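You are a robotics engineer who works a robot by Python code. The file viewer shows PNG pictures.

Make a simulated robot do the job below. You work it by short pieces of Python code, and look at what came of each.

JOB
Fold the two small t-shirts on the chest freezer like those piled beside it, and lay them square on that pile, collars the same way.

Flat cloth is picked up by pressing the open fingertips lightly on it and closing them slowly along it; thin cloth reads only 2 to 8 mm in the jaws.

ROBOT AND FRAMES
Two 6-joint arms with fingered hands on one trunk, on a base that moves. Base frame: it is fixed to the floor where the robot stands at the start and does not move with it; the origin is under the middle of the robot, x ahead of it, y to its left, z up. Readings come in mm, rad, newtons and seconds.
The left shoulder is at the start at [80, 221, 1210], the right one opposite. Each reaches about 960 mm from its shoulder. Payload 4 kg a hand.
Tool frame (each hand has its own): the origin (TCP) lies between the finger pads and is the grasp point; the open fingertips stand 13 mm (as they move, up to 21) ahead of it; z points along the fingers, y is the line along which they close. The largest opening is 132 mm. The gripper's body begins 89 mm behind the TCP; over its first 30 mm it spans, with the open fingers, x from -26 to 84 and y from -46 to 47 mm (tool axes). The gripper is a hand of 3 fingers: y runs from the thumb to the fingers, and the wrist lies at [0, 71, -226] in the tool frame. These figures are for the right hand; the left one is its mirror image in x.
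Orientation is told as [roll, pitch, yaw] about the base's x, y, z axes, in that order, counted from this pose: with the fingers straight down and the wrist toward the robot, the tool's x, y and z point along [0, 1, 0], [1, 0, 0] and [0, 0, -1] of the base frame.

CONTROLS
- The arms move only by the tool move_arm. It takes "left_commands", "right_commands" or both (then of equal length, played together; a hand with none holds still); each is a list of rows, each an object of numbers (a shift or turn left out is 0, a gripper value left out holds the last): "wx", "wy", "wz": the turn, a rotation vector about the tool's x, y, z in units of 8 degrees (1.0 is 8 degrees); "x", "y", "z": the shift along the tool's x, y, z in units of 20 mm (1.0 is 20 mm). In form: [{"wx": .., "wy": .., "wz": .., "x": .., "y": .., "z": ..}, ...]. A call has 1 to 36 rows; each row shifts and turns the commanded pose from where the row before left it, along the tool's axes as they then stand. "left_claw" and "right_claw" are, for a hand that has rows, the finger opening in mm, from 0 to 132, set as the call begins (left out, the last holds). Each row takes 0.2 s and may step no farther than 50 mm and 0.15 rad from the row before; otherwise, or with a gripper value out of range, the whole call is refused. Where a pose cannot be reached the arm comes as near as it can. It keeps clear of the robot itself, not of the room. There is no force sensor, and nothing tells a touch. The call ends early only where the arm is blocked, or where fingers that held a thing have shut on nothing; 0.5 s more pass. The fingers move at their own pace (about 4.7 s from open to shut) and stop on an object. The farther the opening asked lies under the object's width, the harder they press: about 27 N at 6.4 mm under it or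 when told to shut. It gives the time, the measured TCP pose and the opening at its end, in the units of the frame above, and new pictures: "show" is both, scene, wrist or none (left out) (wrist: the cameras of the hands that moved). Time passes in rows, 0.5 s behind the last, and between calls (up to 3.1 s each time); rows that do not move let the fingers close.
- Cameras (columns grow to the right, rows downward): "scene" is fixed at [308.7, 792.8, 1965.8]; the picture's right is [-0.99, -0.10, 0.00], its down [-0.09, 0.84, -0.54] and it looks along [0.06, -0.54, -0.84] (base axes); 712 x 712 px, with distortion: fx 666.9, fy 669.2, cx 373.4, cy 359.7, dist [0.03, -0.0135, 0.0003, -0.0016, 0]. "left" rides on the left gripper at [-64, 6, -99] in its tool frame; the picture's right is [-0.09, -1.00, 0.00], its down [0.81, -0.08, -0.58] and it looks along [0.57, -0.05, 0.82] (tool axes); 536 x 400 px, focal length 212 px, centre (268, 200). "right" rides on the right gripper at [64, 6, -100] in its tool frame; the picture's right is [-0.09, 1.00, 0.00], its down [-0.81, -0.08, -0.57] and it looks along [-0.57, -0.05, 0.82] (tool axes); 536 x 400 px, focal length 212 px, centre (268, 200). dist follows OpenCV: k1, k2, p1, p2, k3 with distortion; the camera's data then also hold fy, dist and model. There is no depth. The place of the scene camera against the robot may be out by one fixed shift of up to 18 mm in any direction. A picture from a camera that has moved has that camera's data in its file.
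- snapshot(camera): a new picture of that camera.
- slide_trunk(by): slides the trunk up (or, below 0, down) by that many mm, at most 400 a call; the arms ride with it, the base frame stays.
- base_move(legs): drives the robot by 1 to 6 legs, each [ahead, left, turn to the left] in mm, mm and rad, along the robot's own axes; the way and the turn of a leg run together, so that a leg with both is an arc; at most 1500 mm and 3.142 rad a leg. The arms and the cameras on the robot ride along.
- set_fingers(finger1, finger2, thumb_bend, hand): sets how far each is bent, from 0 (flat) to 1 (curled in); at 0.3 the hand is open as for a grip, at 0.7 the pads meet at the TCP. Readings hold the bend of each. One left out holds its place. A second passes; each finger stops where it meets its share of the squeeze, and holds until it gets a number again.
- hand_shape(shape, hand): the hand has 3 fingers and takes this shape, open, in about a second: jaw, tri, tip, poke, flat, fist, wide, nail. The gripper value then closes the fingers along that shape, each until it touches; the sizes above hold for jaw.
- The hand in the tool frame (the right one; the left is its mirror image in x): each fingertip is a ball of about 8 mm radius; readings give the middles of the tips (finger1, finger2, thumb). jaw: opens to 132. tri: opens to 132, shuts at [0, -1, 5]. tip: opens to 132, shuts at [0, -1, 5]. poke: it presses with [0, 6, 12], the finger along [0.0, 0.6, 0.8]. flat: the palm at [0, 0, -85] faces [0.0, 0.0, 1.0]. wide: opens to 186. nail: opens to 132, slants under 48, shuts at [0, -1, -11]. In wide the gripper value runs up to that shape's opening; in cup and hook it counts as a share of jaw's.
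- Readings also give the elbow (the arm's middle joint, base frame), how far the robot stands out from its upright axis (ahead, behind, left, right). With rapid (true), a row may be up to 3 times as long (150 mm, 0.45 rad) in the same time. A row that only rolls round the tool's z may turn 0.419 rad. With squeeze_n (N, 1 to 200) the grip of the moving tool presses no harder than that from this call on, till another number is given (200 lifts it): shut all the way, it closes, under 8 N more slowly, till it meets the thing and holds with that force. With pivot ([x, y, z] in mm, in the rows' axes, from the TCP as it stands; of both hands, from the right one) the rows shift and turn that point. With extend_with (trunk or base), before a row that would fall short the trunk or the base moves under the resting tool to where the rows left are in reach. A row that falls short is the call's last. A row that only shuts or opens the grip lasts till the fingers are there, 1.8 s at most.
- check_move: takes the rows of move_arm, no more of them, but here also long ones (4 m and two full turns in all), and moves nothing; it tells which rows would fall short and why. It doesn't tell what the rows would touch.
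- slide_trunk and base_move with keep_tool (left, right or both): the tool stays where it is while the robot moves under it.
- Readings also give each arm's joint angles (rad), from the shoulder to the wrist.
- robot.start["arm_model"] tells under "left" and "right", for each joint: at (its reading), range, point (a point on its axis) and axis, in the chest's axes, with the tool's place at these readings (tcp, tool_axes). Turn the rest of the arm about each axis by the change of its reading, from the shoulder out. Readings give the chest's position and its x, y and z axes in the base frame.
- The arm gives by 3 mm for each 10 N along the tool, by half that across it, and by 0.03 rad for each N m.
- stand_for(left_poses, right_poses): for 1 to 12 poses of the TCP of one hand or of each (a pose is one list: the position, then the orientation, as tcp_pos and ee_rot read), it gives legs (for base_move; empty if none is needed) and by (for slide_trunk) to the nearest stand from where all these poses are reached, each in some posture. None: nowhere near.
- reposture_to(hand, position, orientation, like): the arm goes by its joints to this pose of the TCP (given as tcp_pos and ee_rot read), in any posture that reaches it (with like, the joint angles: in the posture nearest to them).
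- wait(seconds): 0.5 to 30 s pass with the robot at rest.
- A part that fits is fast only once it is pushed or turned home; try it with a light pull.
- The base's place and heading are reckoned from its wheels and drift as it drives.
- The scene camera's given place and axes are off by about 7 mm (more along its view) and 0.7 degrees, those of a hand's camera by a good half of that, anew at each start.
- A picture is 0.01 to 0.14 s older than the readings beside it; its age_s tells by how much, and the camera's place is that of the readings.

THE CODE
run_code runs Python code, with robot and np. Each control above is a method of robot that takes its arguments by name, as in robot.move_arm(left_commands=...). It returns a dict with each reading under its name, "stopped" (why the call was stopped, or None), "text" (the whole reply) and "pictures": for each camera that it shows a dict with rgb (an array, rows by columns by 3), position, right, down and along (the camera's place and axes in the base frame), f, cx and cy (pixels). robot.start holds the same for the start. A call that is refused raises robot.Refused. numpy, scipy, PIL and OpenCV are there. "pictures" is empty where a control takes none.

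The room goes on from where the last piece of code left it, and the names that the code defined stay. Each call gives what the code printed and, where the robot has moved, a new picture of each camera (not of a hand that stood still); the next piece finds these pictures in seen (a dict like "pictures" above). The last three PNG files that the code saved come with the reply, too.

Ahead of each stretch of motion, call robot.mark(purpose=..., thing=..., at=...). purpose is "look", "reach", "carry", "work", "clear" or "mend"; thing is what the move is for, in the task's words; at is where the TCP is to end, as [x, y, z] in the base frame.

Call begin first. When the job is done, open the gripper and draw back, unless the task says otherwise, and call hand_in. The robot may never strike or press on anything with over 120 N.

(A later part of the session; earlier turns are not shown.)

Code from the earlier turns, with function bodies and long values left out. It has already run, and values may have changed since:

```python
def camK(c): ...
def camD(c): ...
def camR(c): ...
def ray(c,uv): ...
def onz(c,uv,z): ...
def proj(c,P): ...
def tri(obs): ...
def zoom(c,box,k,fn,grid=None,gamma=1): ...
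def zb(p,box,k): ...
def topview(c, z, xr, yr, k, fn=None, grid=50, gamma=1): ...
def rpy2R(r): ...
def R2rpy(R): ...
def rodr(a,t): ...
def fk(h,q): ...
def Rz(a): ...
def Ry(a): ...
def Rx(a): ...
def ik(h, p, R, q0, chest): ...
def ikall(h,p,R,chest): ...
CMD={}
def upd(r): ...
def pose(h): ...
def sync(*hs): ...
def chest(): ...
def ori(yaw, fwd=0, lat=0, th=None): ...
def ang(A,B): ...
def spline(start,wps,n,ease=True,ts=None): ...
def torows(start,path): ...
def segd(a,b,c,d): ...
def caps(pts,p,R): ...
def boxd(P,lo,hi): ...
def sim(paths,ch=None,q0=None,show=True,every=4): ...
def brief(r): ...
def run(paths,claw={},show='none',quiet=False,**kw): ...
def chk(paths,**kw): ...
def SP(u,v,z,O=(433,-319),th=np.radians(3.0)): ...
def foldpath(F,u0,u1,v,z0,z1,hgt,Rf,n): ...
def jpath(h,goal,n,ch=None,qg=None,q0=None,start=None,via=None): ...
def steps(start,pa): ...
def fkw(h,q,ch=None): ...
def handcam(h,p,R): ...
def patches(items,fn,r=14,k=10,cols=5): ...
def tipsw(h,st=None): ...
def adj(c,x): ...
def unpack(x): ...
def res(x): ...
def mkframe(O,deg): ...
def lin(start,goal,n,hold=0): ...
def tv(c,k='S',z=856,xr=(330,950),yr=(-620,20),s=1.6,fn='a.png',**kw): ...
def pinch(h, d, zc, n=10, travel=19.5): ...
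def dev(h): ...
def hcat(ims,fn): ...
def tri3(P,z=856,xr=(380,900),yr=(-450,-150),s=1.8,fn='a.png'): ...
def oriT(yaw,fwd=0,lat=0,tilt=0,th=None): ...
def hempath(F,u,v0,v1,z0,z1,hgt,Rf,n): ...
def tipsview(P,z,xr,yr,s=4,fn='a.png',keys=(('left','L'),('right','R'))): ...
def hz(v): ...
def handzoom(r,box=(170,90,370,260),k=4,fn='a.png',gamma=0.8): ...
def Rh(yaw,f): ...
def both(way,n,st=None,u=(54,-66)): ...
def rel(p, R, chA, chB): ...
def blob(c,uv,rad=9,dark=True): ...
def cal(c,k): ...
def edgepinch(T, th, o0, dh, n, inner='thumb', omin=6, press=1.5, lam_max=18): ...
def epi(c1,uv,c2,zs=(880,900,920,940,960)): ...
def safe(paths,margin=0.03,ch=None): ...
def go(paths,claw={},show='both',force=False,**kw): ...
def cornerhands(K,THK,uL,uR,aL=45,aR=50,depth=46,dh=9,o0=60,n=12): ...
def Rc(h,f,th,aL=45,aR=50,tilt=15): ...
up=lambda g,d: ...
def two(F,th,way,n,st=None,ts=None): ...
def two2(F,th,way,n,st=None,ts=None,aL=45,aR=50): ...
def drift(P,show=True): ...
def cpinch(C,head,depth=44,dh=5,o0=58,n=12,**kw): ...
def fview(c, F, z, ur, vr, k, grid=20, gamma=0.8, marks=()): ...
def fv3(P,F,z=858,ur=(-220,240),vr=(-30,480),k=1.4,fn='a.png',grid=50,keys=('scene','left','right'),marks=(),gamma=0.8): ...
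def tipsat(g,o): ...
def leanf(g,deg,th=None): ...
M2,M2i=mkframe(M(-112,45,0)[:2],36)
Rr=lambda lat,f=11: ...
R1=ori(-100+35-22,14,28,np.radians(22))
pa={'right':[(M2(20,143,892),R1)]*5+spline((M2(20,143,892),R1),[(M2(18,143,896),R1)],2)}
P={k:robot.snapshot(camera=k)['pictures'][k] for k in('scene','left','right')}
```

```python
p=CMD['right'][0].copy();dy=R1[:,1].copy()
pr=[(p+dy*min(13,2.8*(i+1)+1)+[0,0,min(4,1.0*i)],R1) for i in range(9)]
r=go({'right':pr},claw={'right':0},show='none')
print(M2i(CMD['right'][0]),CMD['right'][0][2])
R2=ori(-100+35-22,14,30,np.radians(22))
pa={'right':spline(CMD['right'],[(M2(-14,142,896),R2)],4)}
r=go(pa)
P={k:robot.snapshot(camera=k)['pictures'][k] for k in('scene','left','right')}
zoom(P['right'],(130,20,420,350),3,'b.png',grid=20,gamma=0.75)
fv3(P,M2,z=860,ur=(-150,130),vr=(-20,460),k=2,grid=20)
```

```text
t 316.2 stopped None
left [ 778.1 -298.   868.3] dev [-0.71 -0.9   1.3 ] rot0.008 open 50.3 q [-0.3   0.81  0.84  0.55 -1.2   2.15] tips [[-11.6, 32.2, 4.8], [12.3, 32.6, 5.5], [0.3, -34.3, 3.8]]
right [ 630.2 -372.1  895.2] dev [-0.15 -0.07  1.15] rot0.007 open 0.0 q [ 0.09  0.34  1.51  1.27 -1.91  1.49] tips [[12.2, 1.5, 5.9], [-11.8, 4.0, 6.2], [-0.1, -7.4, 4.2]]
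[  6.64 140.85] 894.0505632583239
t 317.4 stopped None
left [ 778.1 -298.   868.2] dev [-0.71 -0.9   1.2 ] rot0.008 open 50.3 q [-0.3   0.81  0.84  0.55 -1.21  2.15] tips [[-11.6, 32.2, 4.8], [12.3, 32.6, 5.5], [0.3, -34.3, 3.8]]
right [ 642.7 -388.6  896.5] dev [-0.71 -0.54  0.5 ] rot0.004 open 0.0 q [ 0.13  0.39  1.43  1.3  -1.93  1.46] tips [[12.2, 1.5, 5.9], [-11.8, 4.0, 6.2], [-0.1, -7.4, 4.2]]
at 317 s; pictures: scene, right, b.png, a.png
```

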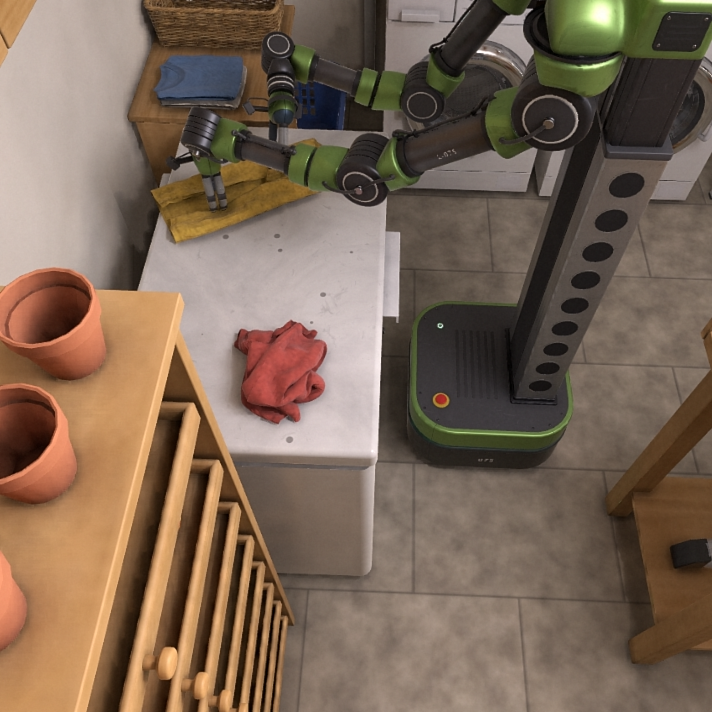

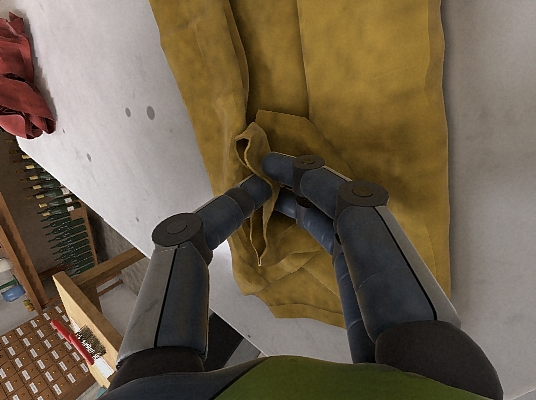

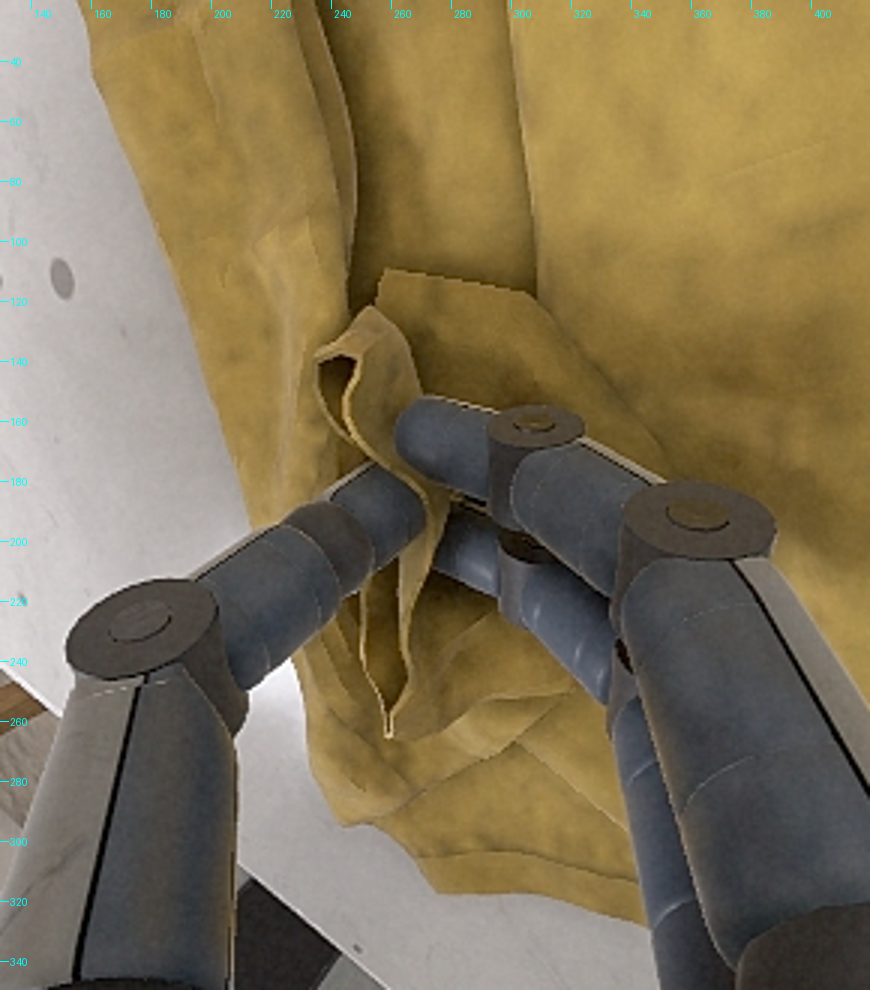

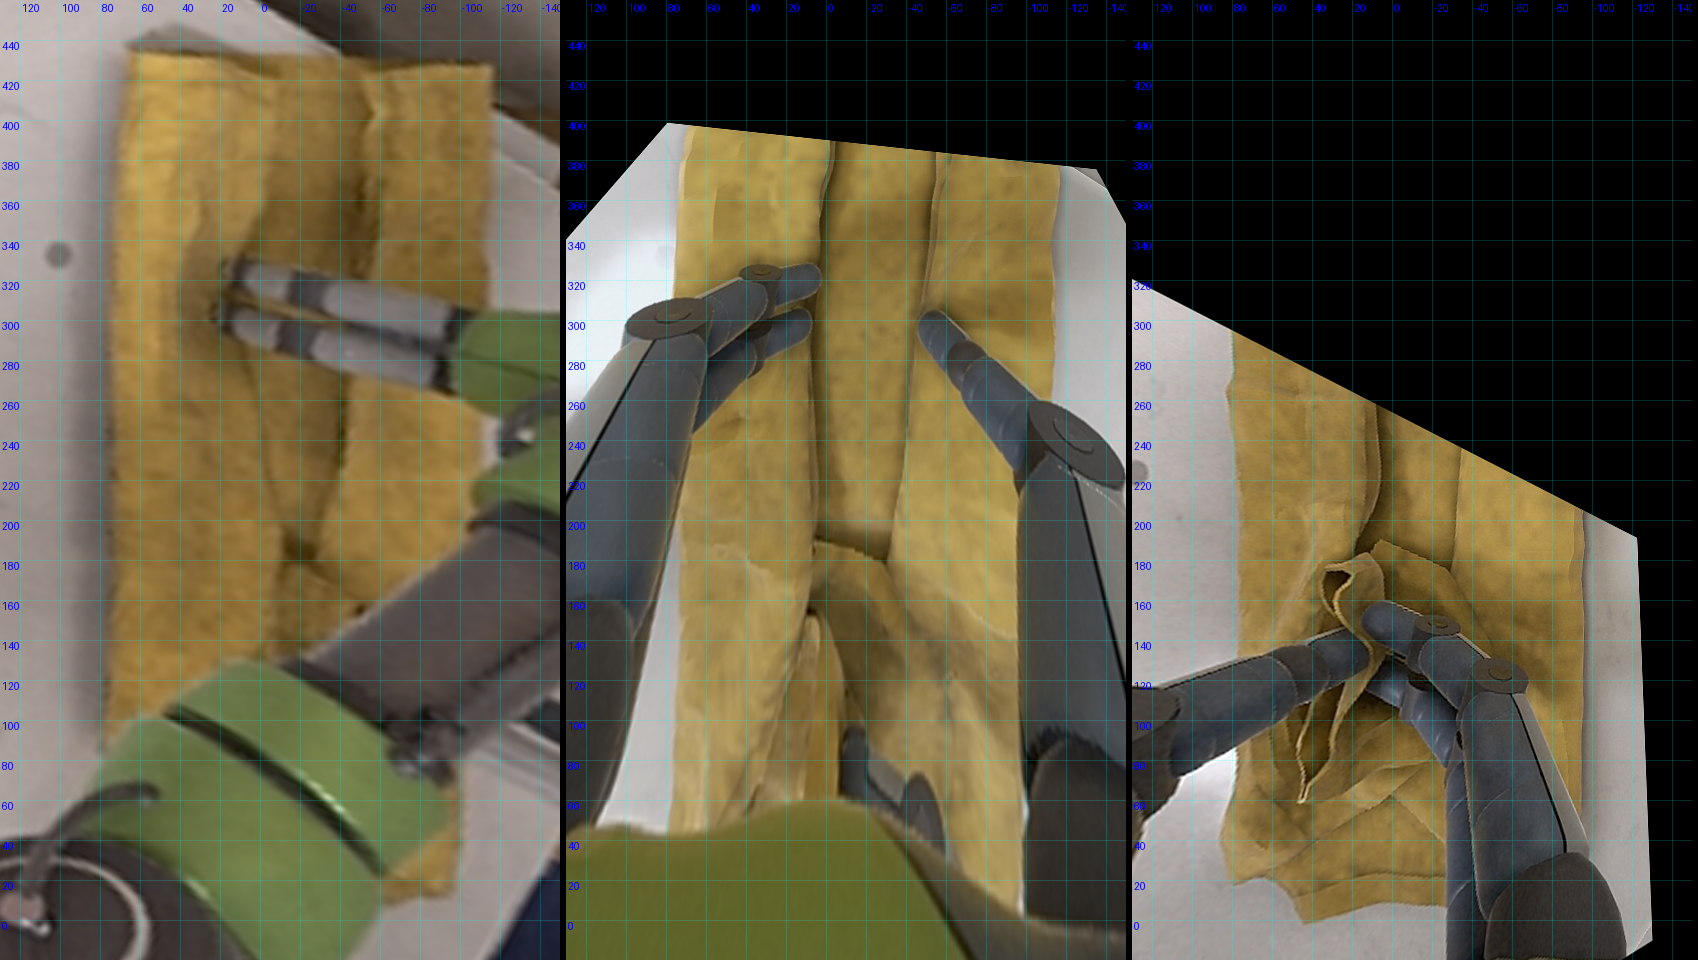

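```python
R2=ori(-104+35-22,17,32,np.radians(22))
pa={'right':spline(CMD['right'],[(M2(-34,149,896),R2),(M2(-50,154,886),R2)],7)}
sim(pa,every=6)
robot.mark(purpose='work',thing='lay the left cuff of the yellow t-shirt flat',at=[float(x) for x in pa['right'][-1][0]])
r=go(pa)
P={k:robot.snapshot(camera=k)['pictures'][k] for k in('scene','left','right')}
zoom(P['right'],(130,20,420,350),3,'b.png',grid=20,gamma=0.75)
fv3(P,M2,z=860,ur=(-150,130),vr=(-20,460),k=2,grid=20)
```

```text
0 | r [ 646 -390  896] q[ 0.14  0.39  1.41  1.3  -1.92  1.46] e0 dq0.02 freezer90  self93 
 6 | r [ 674 -410  886] q[ 0.19  0.44  1.28  1.32 -1.87  1.39] e0 dq0.03 freezer77  self95 
t 319.4 stopped None
left [ 778.  -298.   868.4] dev [-0.81 -0.9   1.4 ] rot0.008 open 49.6 q [-0.3   0.81  0.84  0.55 -1.21  2.15] tips [[-11.6, 32.2, 4.8], [12.0, 33.0, 5.2], [0.3, -34.3, 3.8]]
right [ 673.8 -410.8  886.9] dev [-0.48 -0.67  0.9 ] rot0.003 open 0.0 q [ 0.19  0.44  1.29  1.32 -1.87  1.4 ] tips [[12.2, 1.5, 5.9], [-11.8, 4.0, 6.2], [-0.1, -7.4, 4.2]]
at 319 s; pictures: scene, right, b.png, a.png
```

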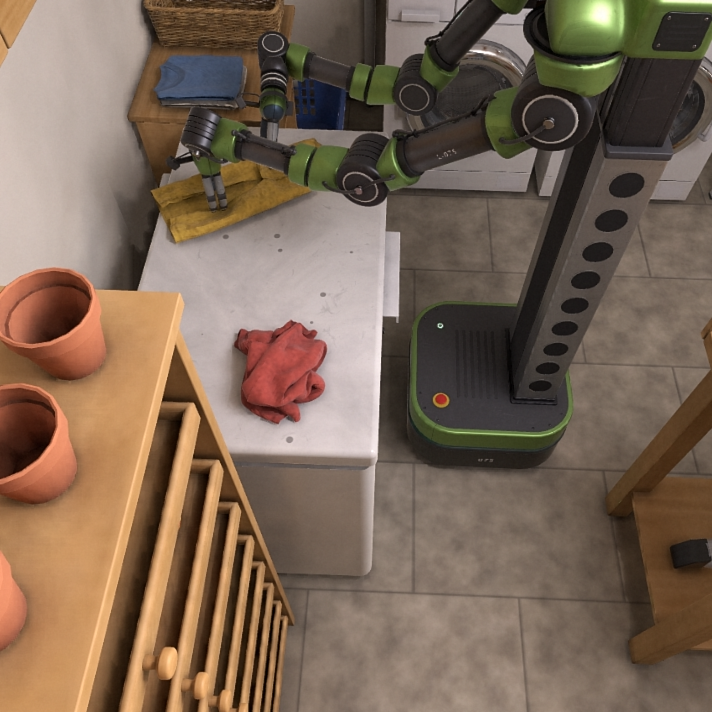

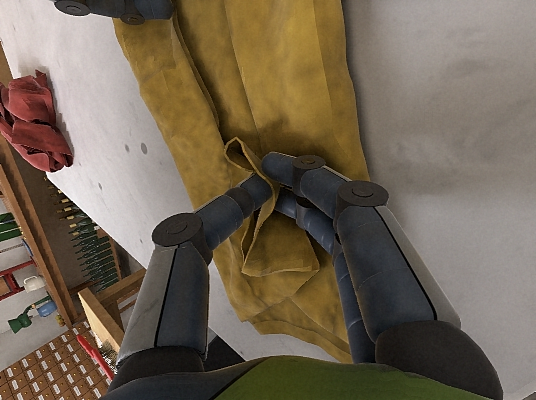

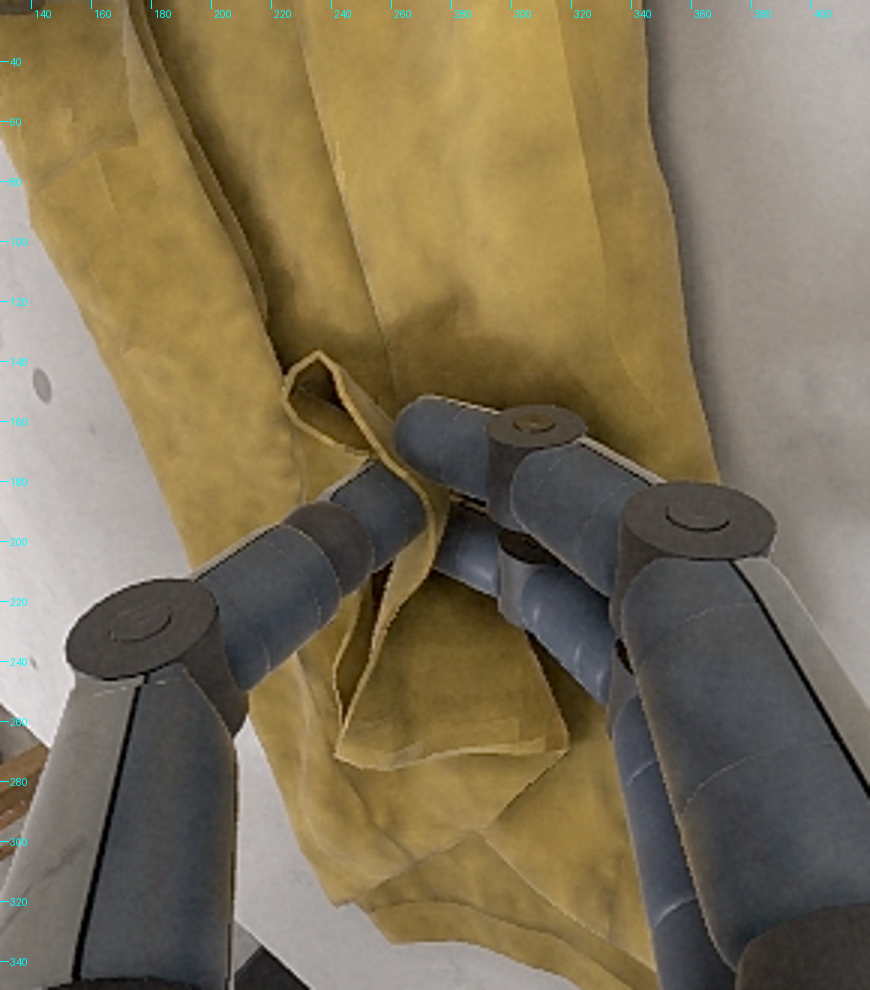

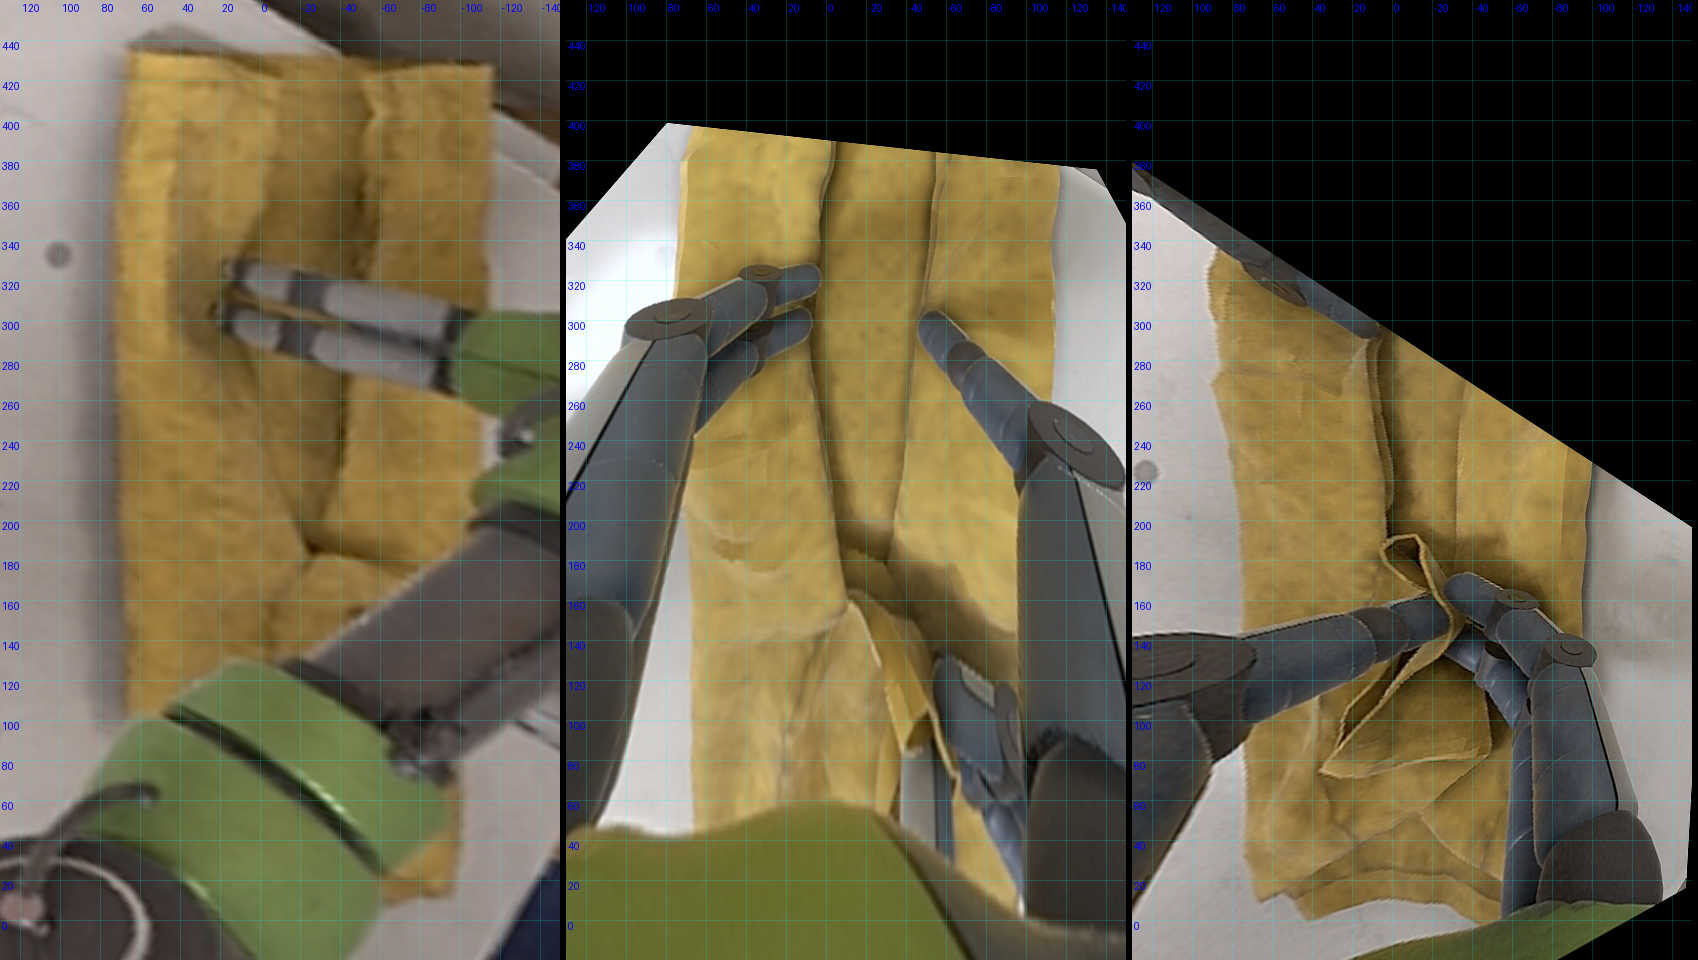

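```python
R3=ori(-104+35-22,17,24,np.radians(22))
pa={'right':spline(CMD['right'],[(M2(-37,152,886),R3)],3)}
r=go(pa,show='none',quiet=True)
R4=ori(-104+35-22,17,0,np.radians(22))
pa={'right':[(M2(-37,152,886),R3)]*3+spline((M2(-37,152,886),R3),[(M2(-38,151,890),ori(-104+35-22,17,16,np.radians(22))),(M2(-32,140,915),ori(-104+35-22,17,5,np.radians(22))),(M2(-20,112,918),R4)],9)}
sim(pa,every=6)
r=go(pa,claw={'right':44})
P={k:robot.snapshot(camera=k)['pictures'][k] for k in('scene','left','right')}
zoom(P['right'],(130,20,420,350),3,'b.png',grid=20,gamma=0.75)
fv3(P,M2,z=862,ur=(-150,130),vr=(-20,460),k=2,grid=20)
zoom(P['left'],(170,230,380,380),5,'c.png',grid=20,gamma=0.75)
```

```text
0 | r [ 665 -401  886] q[ 0.14  0.39  1.43  1.2  -1.85  1.43] e0 dq0.01 freezer84  self89 
 6 | r [ 664 -403  894] q[ 0.08  0.37  1.56  1.03 -1.86  1.47] e0 dq0.05 freezer99  self85 
11 | r [ 623 -411  918] q[-0.    0.26  1.86  0.83 -1.95  1.54] e0 dq0.05 freezer110  self114 
t 324.1 stopped None
left [ 778.1 -297.9  868.1] dev [-0.71 -0.8   1.1 ] rot0.008 open 50.7 q [-0.29  0.81  0.84  0.55 -1.2   2.15] tips [[-11.6, 32.2, 4.8], [11.6, 33.0, 6.1], [0.3, -34.3, 3.8]]
right [ 622.3 -411.3  919.2] dev [-0.37 -0.76  1.2 ] rot0.001 open 44.4 q [ 0.    0.26  1.87  0.83 -1.95  1.54] tips [[11.5, 30.4, 5.1], [-11.0, 29.9, 5.8], [-0.1, -30.8, 4.4]]
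at 324 s; pictures: scene, right, b.png, a.png, c.png
```

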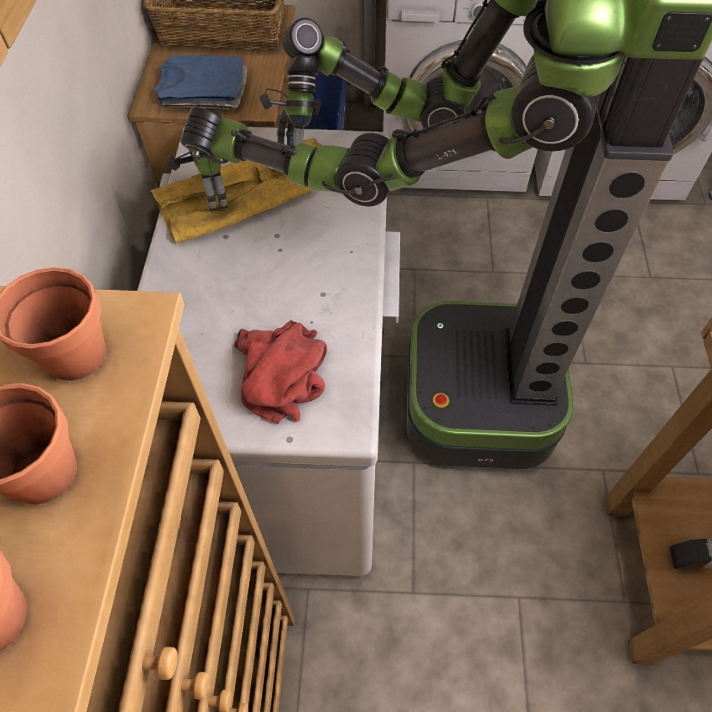

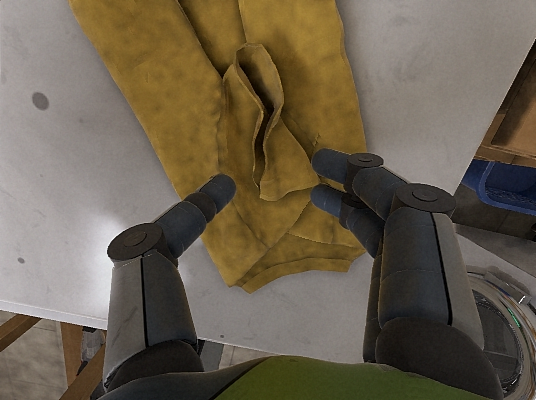

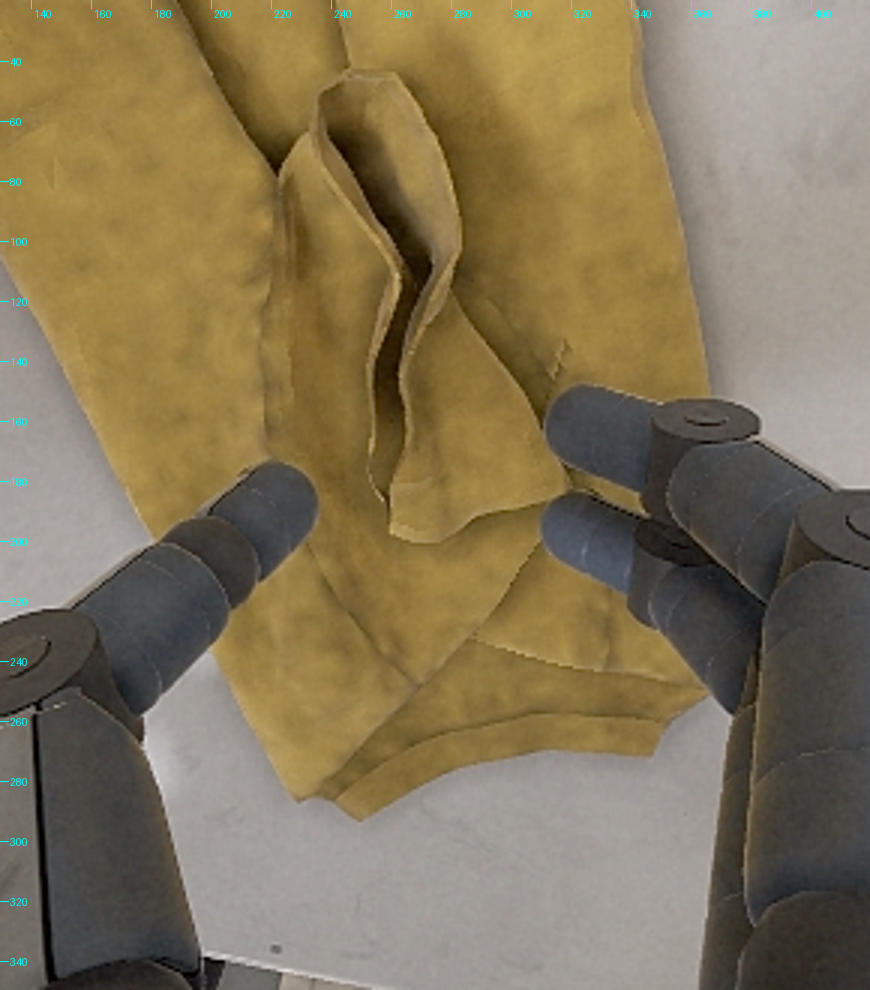

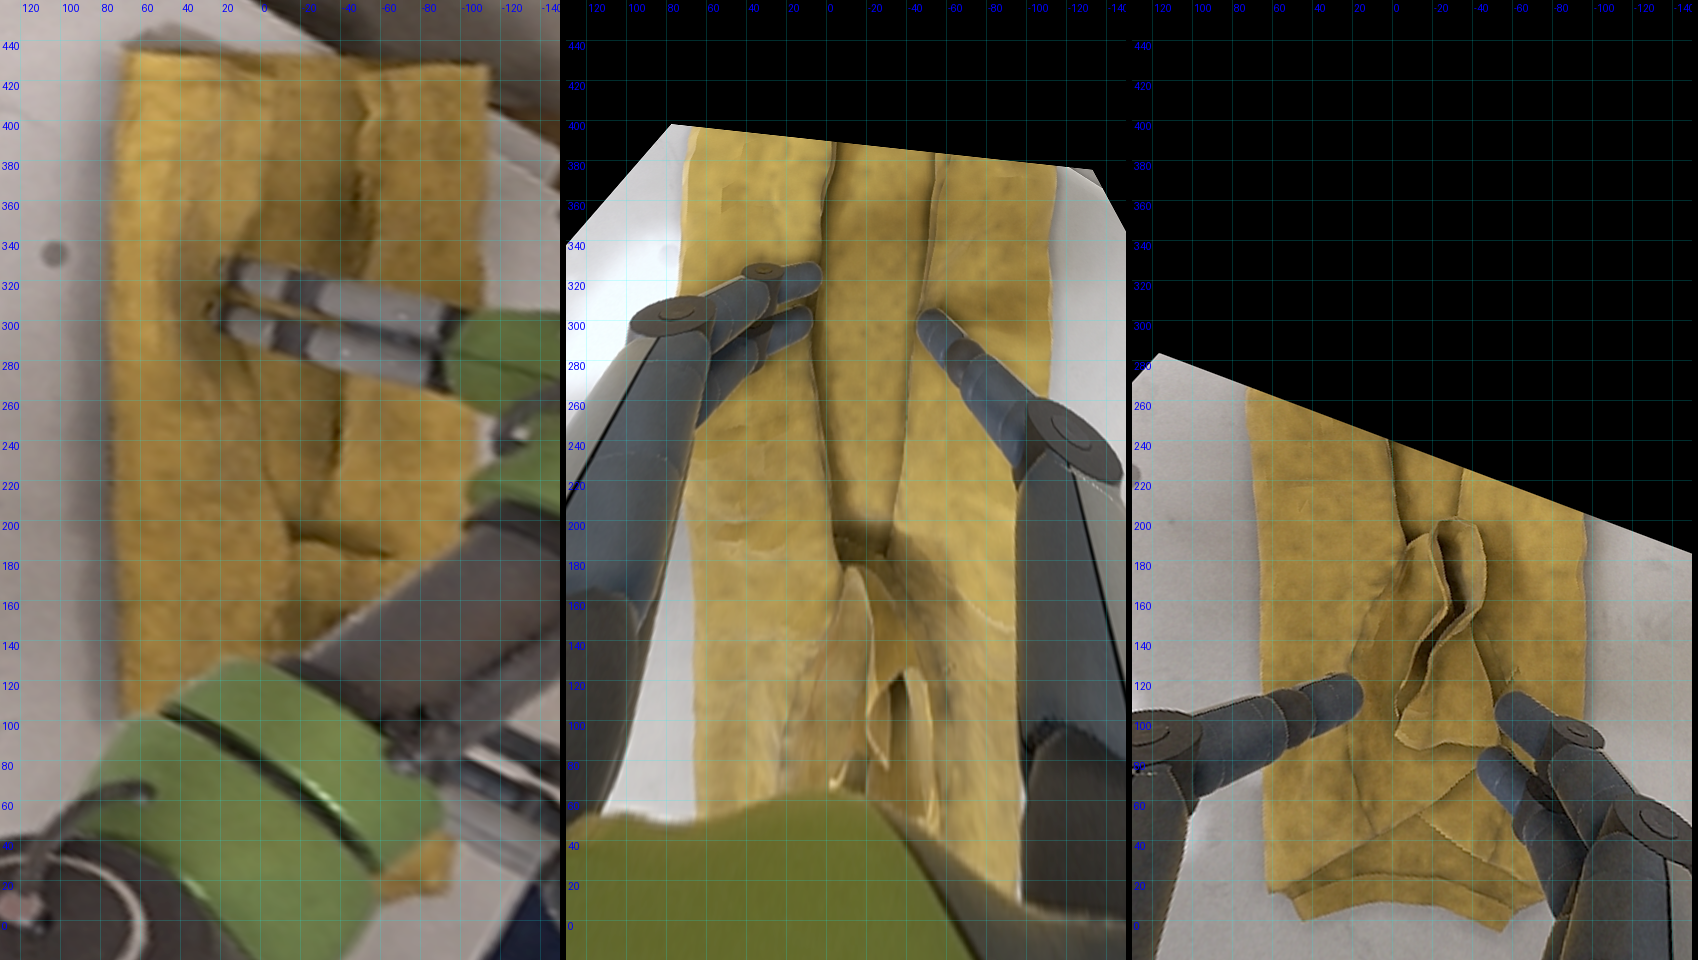

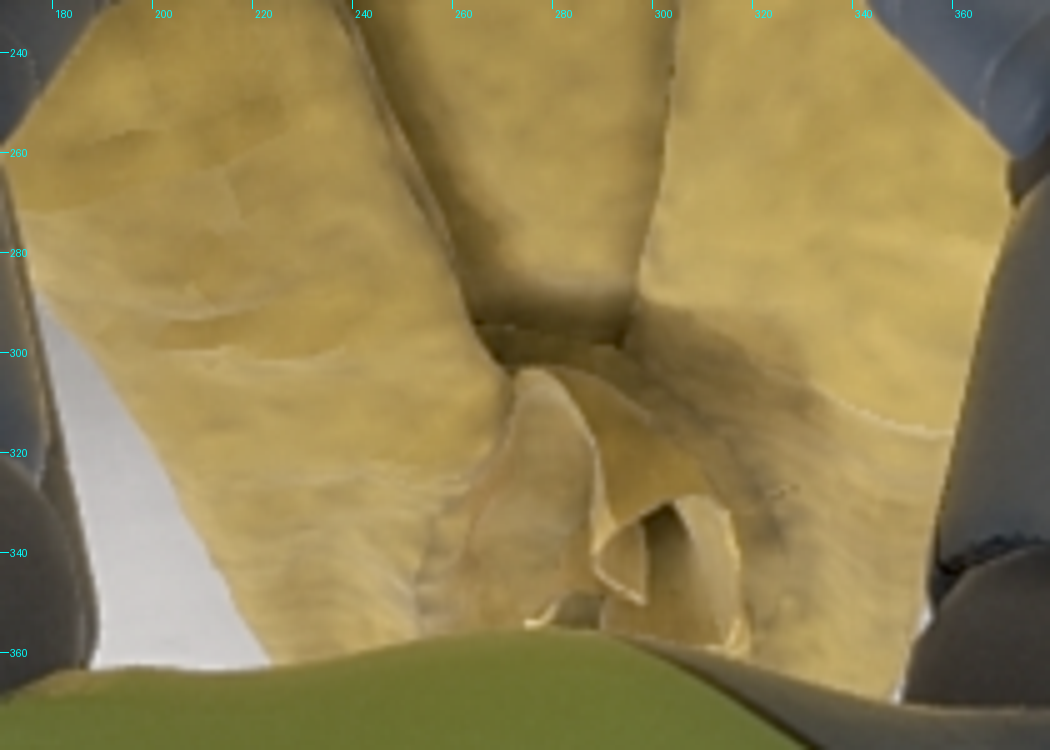

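```python
cS,cL,cR=cal(P['scene'],'S'),cal(P['left'],'L'),cal(P['right'],'R')
for n,o in {'corner':[(cL,(275,354)),(cR,(259,196))],'c2':[(cL,(275,354)),(cR,(252,175))],'mid':[(cL,(317,357)),(cR,(283,100))],'midL':[(cL,(298,350)),(cR,(262,110))],'far':[(cL,(304,329)),(cR,(259,43))]}.items():
    p,e=tri(o);print(n,M2i(p),p[2],np.round(e,1))
for z in(875,885,895): print(z,M2i(onz(cR,(259,196),z)),M2i(onz(cR,(257,150),z)))
```

```text
corner [-3.96 96.42] 872.7279748857256 [0.7 0.7]
c2 [ -5.78 115.57] 879.9787138040352 [0.4 0.4]
mid [-43.5  154.51] 898.2695974556315 [1.3 1.3]
midL [-28.96 154.13] 892.4096541104504 [0.5 0.5]
far [-37.29 188.34] 891.6852608398575 [2. 2.]
875 [-3.62 97.01] [-14.89 131.19]
885 [-5.37 99.68] [-15.94 131.75]
895 [ -7.12 102.35] [-17.   132.31]
at 324 s; pictures: none, as the robot has not moved
```

```python
Rp=ori(-104+35-22,16,-3,np.radians(22));dy=Rp[:,1].copy();dy[2]=0
g=(M2(-22,124,884.5),Rp)
print([np.r_[M2i(t),t[2]].round() for t in tipsat(g,44)])
pa={'right':spline(CMD['right'],[up(g,22),g],5)}
sim(pa,every=4)
r=go(pa,show='none',quiet=True)
p=g[0]
pr=[(p+dy*min(15,2.8*(i+1)+1)+[0,0,min(6,1.2*max(0,i-2))],Rp) for i in range(10)]
pr+=spline(pr[-1],[(pr[-1][0]+dy*4+[0,0,5],ori(-104+35-22,17,8,np.radians(22)))],3)
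r=go({'right':pr},claw={'right':0})
P=r['pictures']
zoom(P['right'],(130,20,420,320),3,'b.png',grid=20,gamma=0.75);print(M2i(CMD['right'][0]))
```

```text
[array([-54., 129., 884.]), array([-49., 106., 878.]), array([  7., 133., 879.])]
 0 | r [ 628 -408  915] q[-0.01  0.27  1.84  0.8  -1.94  1.53] e0 dq0.03 freezer109  self109 
 4 | r [ 634 -405  884] q[-0.04  0.26  1.77  0.74 -1.88  1.48] e0 dq0.01 freezer92  self108 
t 328.9 stopped None
left [ 778.1 -298.   868.4] dev [-0.71 -0.9   1.4 ] rot0.008 open 49.6 q [-0.29  0.81  0.84  0.55 -1.2   2.15] tips [[-11.6, 32.2, 4.8], [11.6, 33.0, 6.1], [0.3, -34.3, 3.8]]
right [ 640.3 -423.9  896.9] dev [-0.07 -1.08  1.4 ] rot0.005 open 0.0 q [ 0.09  0.3   1.71  0.96 -1.92  1.47] tips [[12.2, 5.9, 5.7], [-12.1, 5.2, 6.9], [-0.2, -5.8, 4.2]]
[-40.34 119.1 ]
at 329 s; pictures: scene, right, b.png
```

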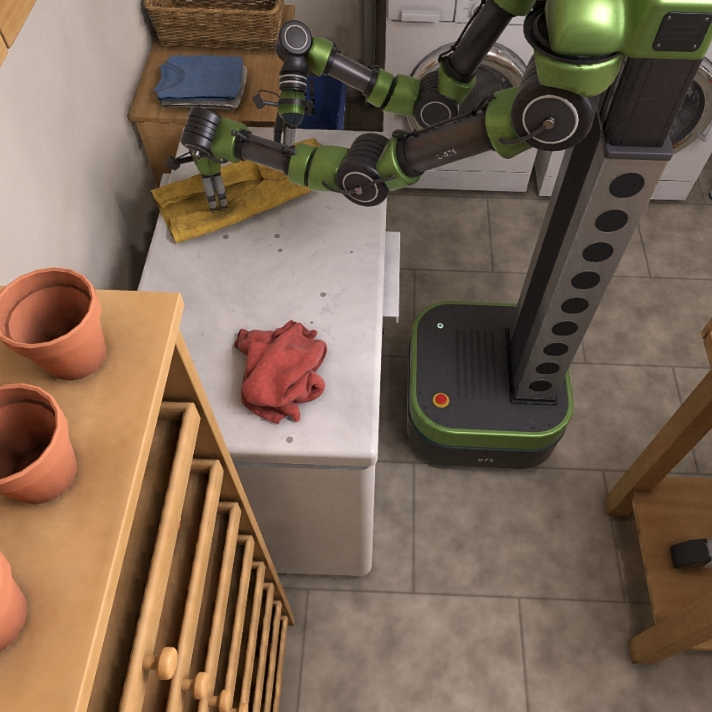

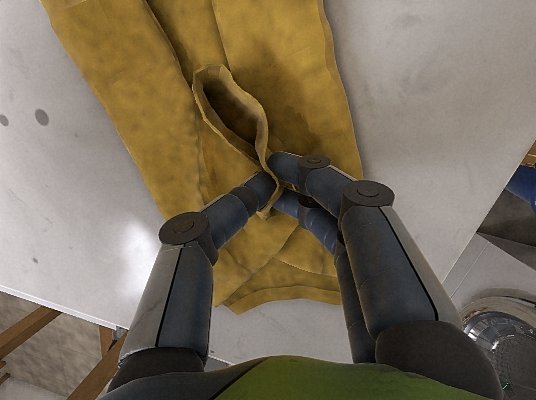

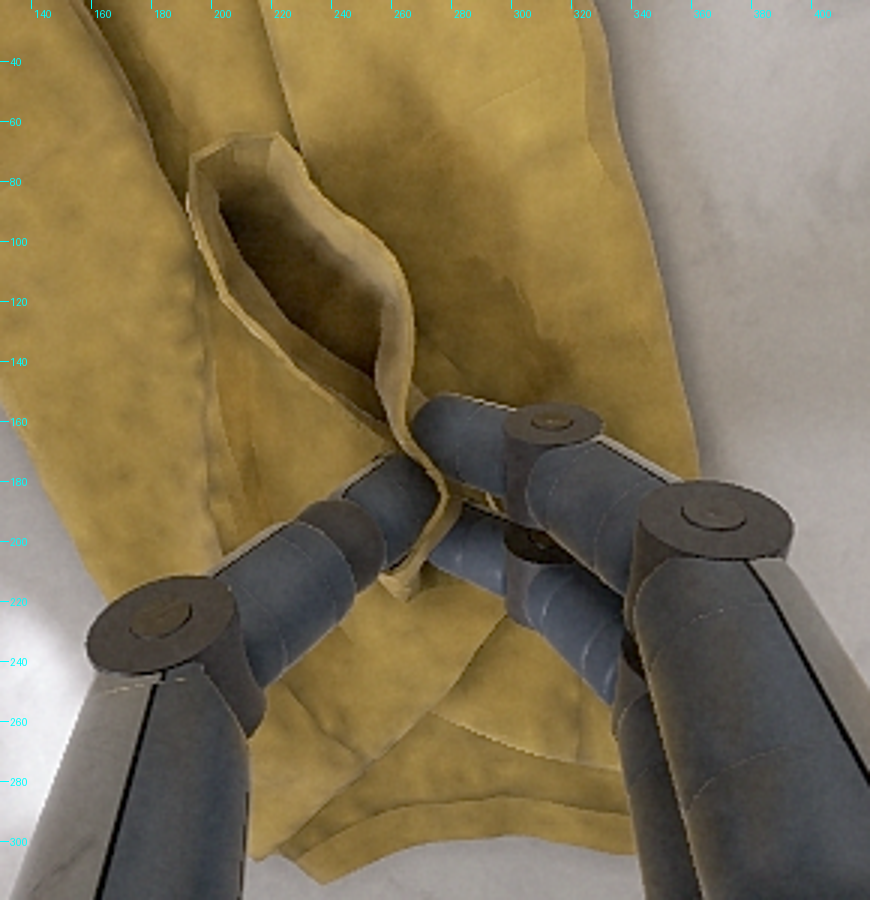

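```python
Rl=lambda lat,f=17:ori(-104+35-22,f,lat,np.radians(22))
pa={'right':spline(CMD['right'],[(M2(-56,120,895),Rl(22)),(M2(-68,121,884),Rl(32))],6)}
sim(pa,every=5)
r=go(pa)
P=r['pictures']
zoom(P['right'],(130,20,420,350),3,'b.png',grid=20,gamma=0.75)
fv3(P,M2,z=862,ur=(-150,130),vr=(-20,300),k=2.4,grid=20)
```

```text
0 | r [ 642 -425  895] q[ 0.11  0.31  1.67  1.01 -1.92  1.47] e0 dq0.05 freezer101  self117 
 5 | r [ 658 -444  884] q[ 0.26  0.41  1.32  1.33 -1.94  1.39] e0 dq0.06 freezer75  self133 
t 330.5 stopped None
left [ 778.1 -298.2  868.3] dev [-0.71 -1.1   1.3 ] rot0.008 open 49.6 q [-0.3   0.81  0.84  0.55 -1.21  2.15] tips [[-11.6, 32.2, 4.8], [11.6, 33.0, 6.1], [0.3, -34.3, 3.8]]
right [ 657.8 -444.9  885.8] dev [-0.36 -0.81  1.8 ] rot0.003 open 0.0 q [ 0.26  0.41  1.34  1.33 -1.94  1.4 ] tips [[12.2, 5.9, 5.7], [-12.1, 5.2, 6.9], [-0.2, -5.8, 4.2]]
at 331 s; pictures: scene, right, b.png, a.png
```

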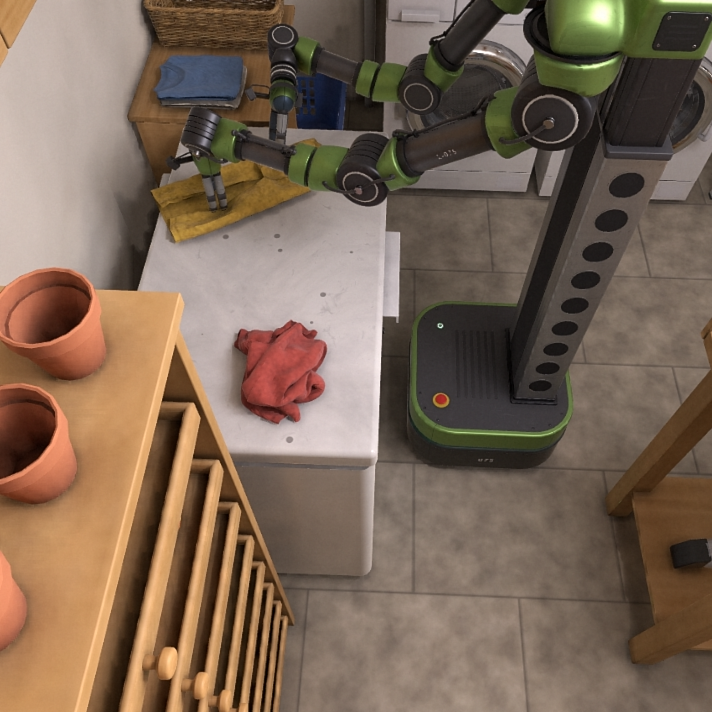

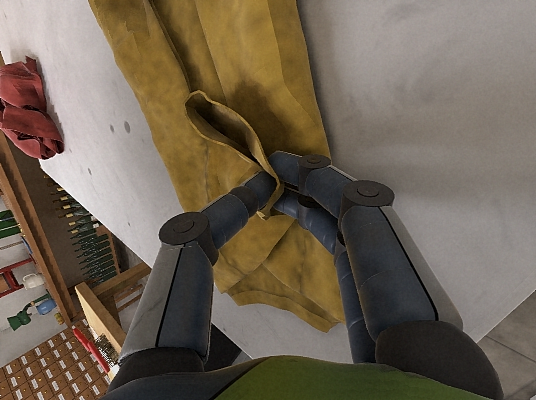

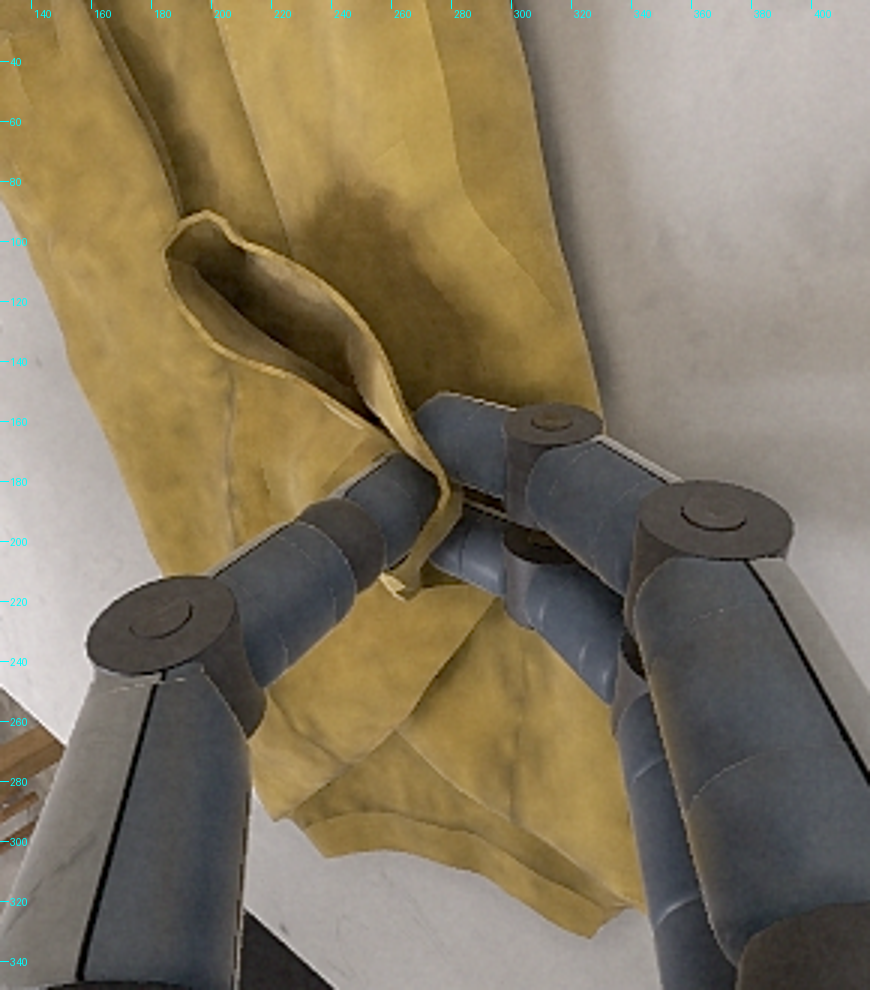

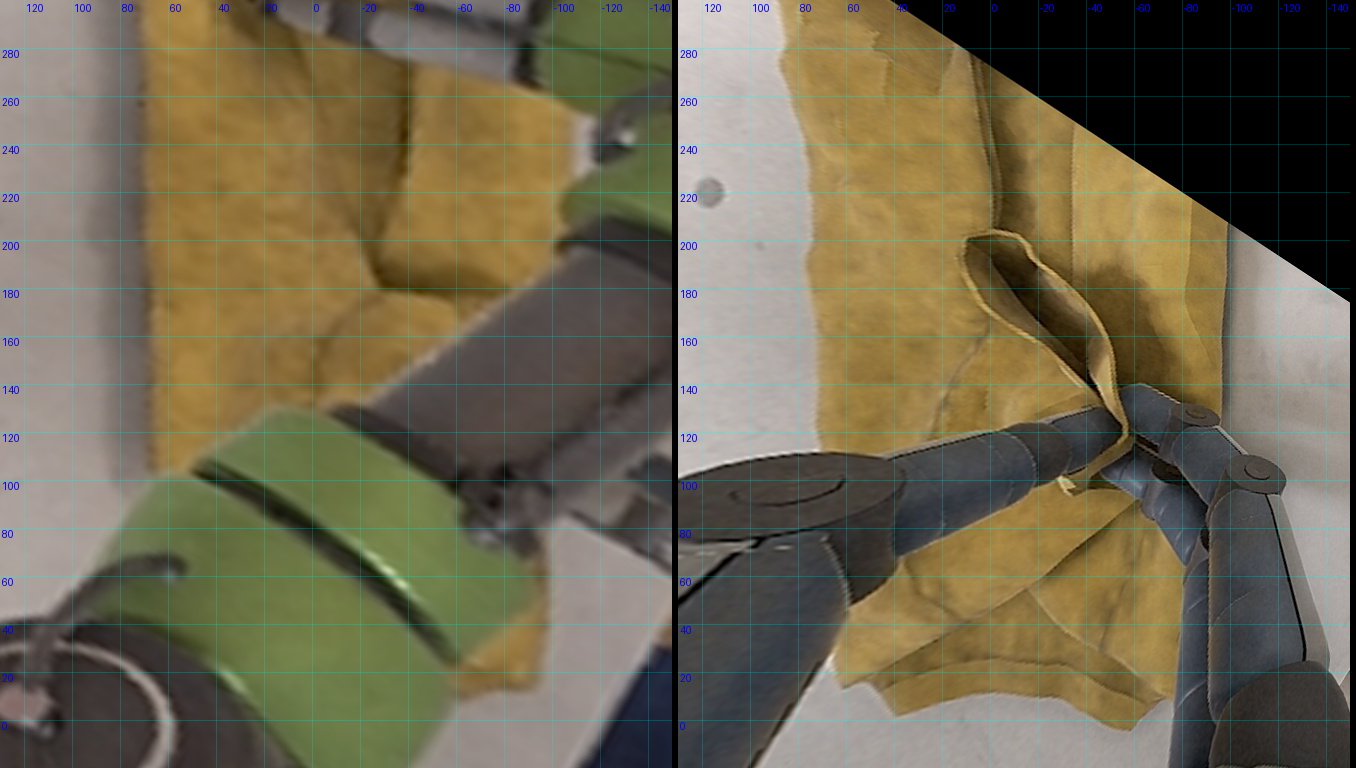

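```python
def thumbat(T,R,o): return (np.array(T)-R@np.array([0,-o/2-8.5,4]),R)
o=30
g0=CMD['right']
w=[thumbat(M2(-58,123,888),Rl(18),o),thumbat(M2(-72,124,882),Rl(0,19),o),thumbat(M2(-81,125,873),Rl(-9,21),o),thumbat(M2(-82,125,866),Rl(-10,21),o),
   thumbat(M2(-80,126,890),Rl(-8,22),o),thumbat(M2(-45,140,912),Rl(-4,22),o),thumbat(M2(-12,166,897),Rl(-5,22),o),thumbat(M2(-32,172,889),Rl(-8,22),o),thumbat(M2(-44,174,876),Rl(-10,22),o),thumbat(M2(-45,174,867),Rl(-10,22),o),thumbat(M2(-45,165,900),Rl(-5,22),o)]
pa={'right':[g0]*2+spline(g0,w[:4],9,ease=False)+spline(w[3],w[4:7],8,ease=False)+spline(w[6],w[7:10],6,ease=False)+spline(w[9],[w[10]],3,ease=False)}
sim(pa,every=4);print(safe(pa))
```

```text
0 | r [ 658 -444  884] q[ 0.26  0.41  1.32  1.33 -1.94  1.39] e0 dq0.02 freezer75  self131 
 4 | r [ 661 -457  884] q[ 0.21  0.38  1.49  1.11 -1.94  1.38] e0 dq0.07 freezer86  self133 
 8 | r [ 671 -469  886] q[ 0.13  0.32  1.66  0.81 -1.91  1.32] e0 dq0.08 freezer91  self129 
12 | r [ 676 -471  900] q[ 0.09  0.3   1.74  0.71 -1.89  1.29] e0 dq0.03 freezer103  self125 
16 | r [ 667 -421  915] q[ 0.01  0.3   1.78  0.75 -1.87  1.41] e0 dq0.03 freezer106  self91 
20 | r [ 681 -404  898] q[-0.05  0.32  1.71  0.68 -1.8   1.38] e0 dq0.02 freezer101  self71 
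24 | r [ 694 -416  875] q[-0.04  0.32  1.64  0.62 -1.75  1.31] e0 dq0.02 freezer77  self74 
27 | r [ 687 -422  906] q[ 0.01  0.34  1.69  0.73 -1.83  1.37] e0 dq0.04 freezer104  self79 
True
at 331 s; pictures: none, as the robot has not moved
```

```python
robot.mark(purpose='work',thing='pat the left cuff of the yellow t-shirt flat',at=[float(x) for x in pa['right'][-1][0]])
r=go(pa,claw={'right':30})
P={k:robot.snapshot(camera=k)['pictures'][k] for k in('scene','left','right')}
zoom(P['right'],(130,20,420,350),3,'b.png',grid=20,gamma=0.75)
fv3(P,M2,z=862,ur=(-150,130),vr=(-20,460),k=2,grid=20)
zoom(P['left'],(170,230,380,380),5,'c.png',grid=20,gamma=0.75)
```

```text
t 337.4 stopped None
left [ 778.1 -298.   868.1] dev [-0.71 -0.9   1.1 ] rot0.008 open 51.1 q [-0.3   0.81  0.84  0.55 -1.2   2.15] tips [[-11.6, 32.2, 4.8], [11.6, 33.0, 6.1], [0.3, -34.3, 3.8]]
right [ 687.3 -422.9  906.5] dev [ 0.15 -1.16  0.91] rot0.005 open 28.9 q [ 0.01  0.34  1.71  0.73 -1.84  1.37] tips [[11.7, 23.0, 6.5], [-12.2, 23.9, 5.0], [-0.2, -23.7, 4.0]]
at 337 s; pictures: scene, right, b.png, a.png, c.png
```

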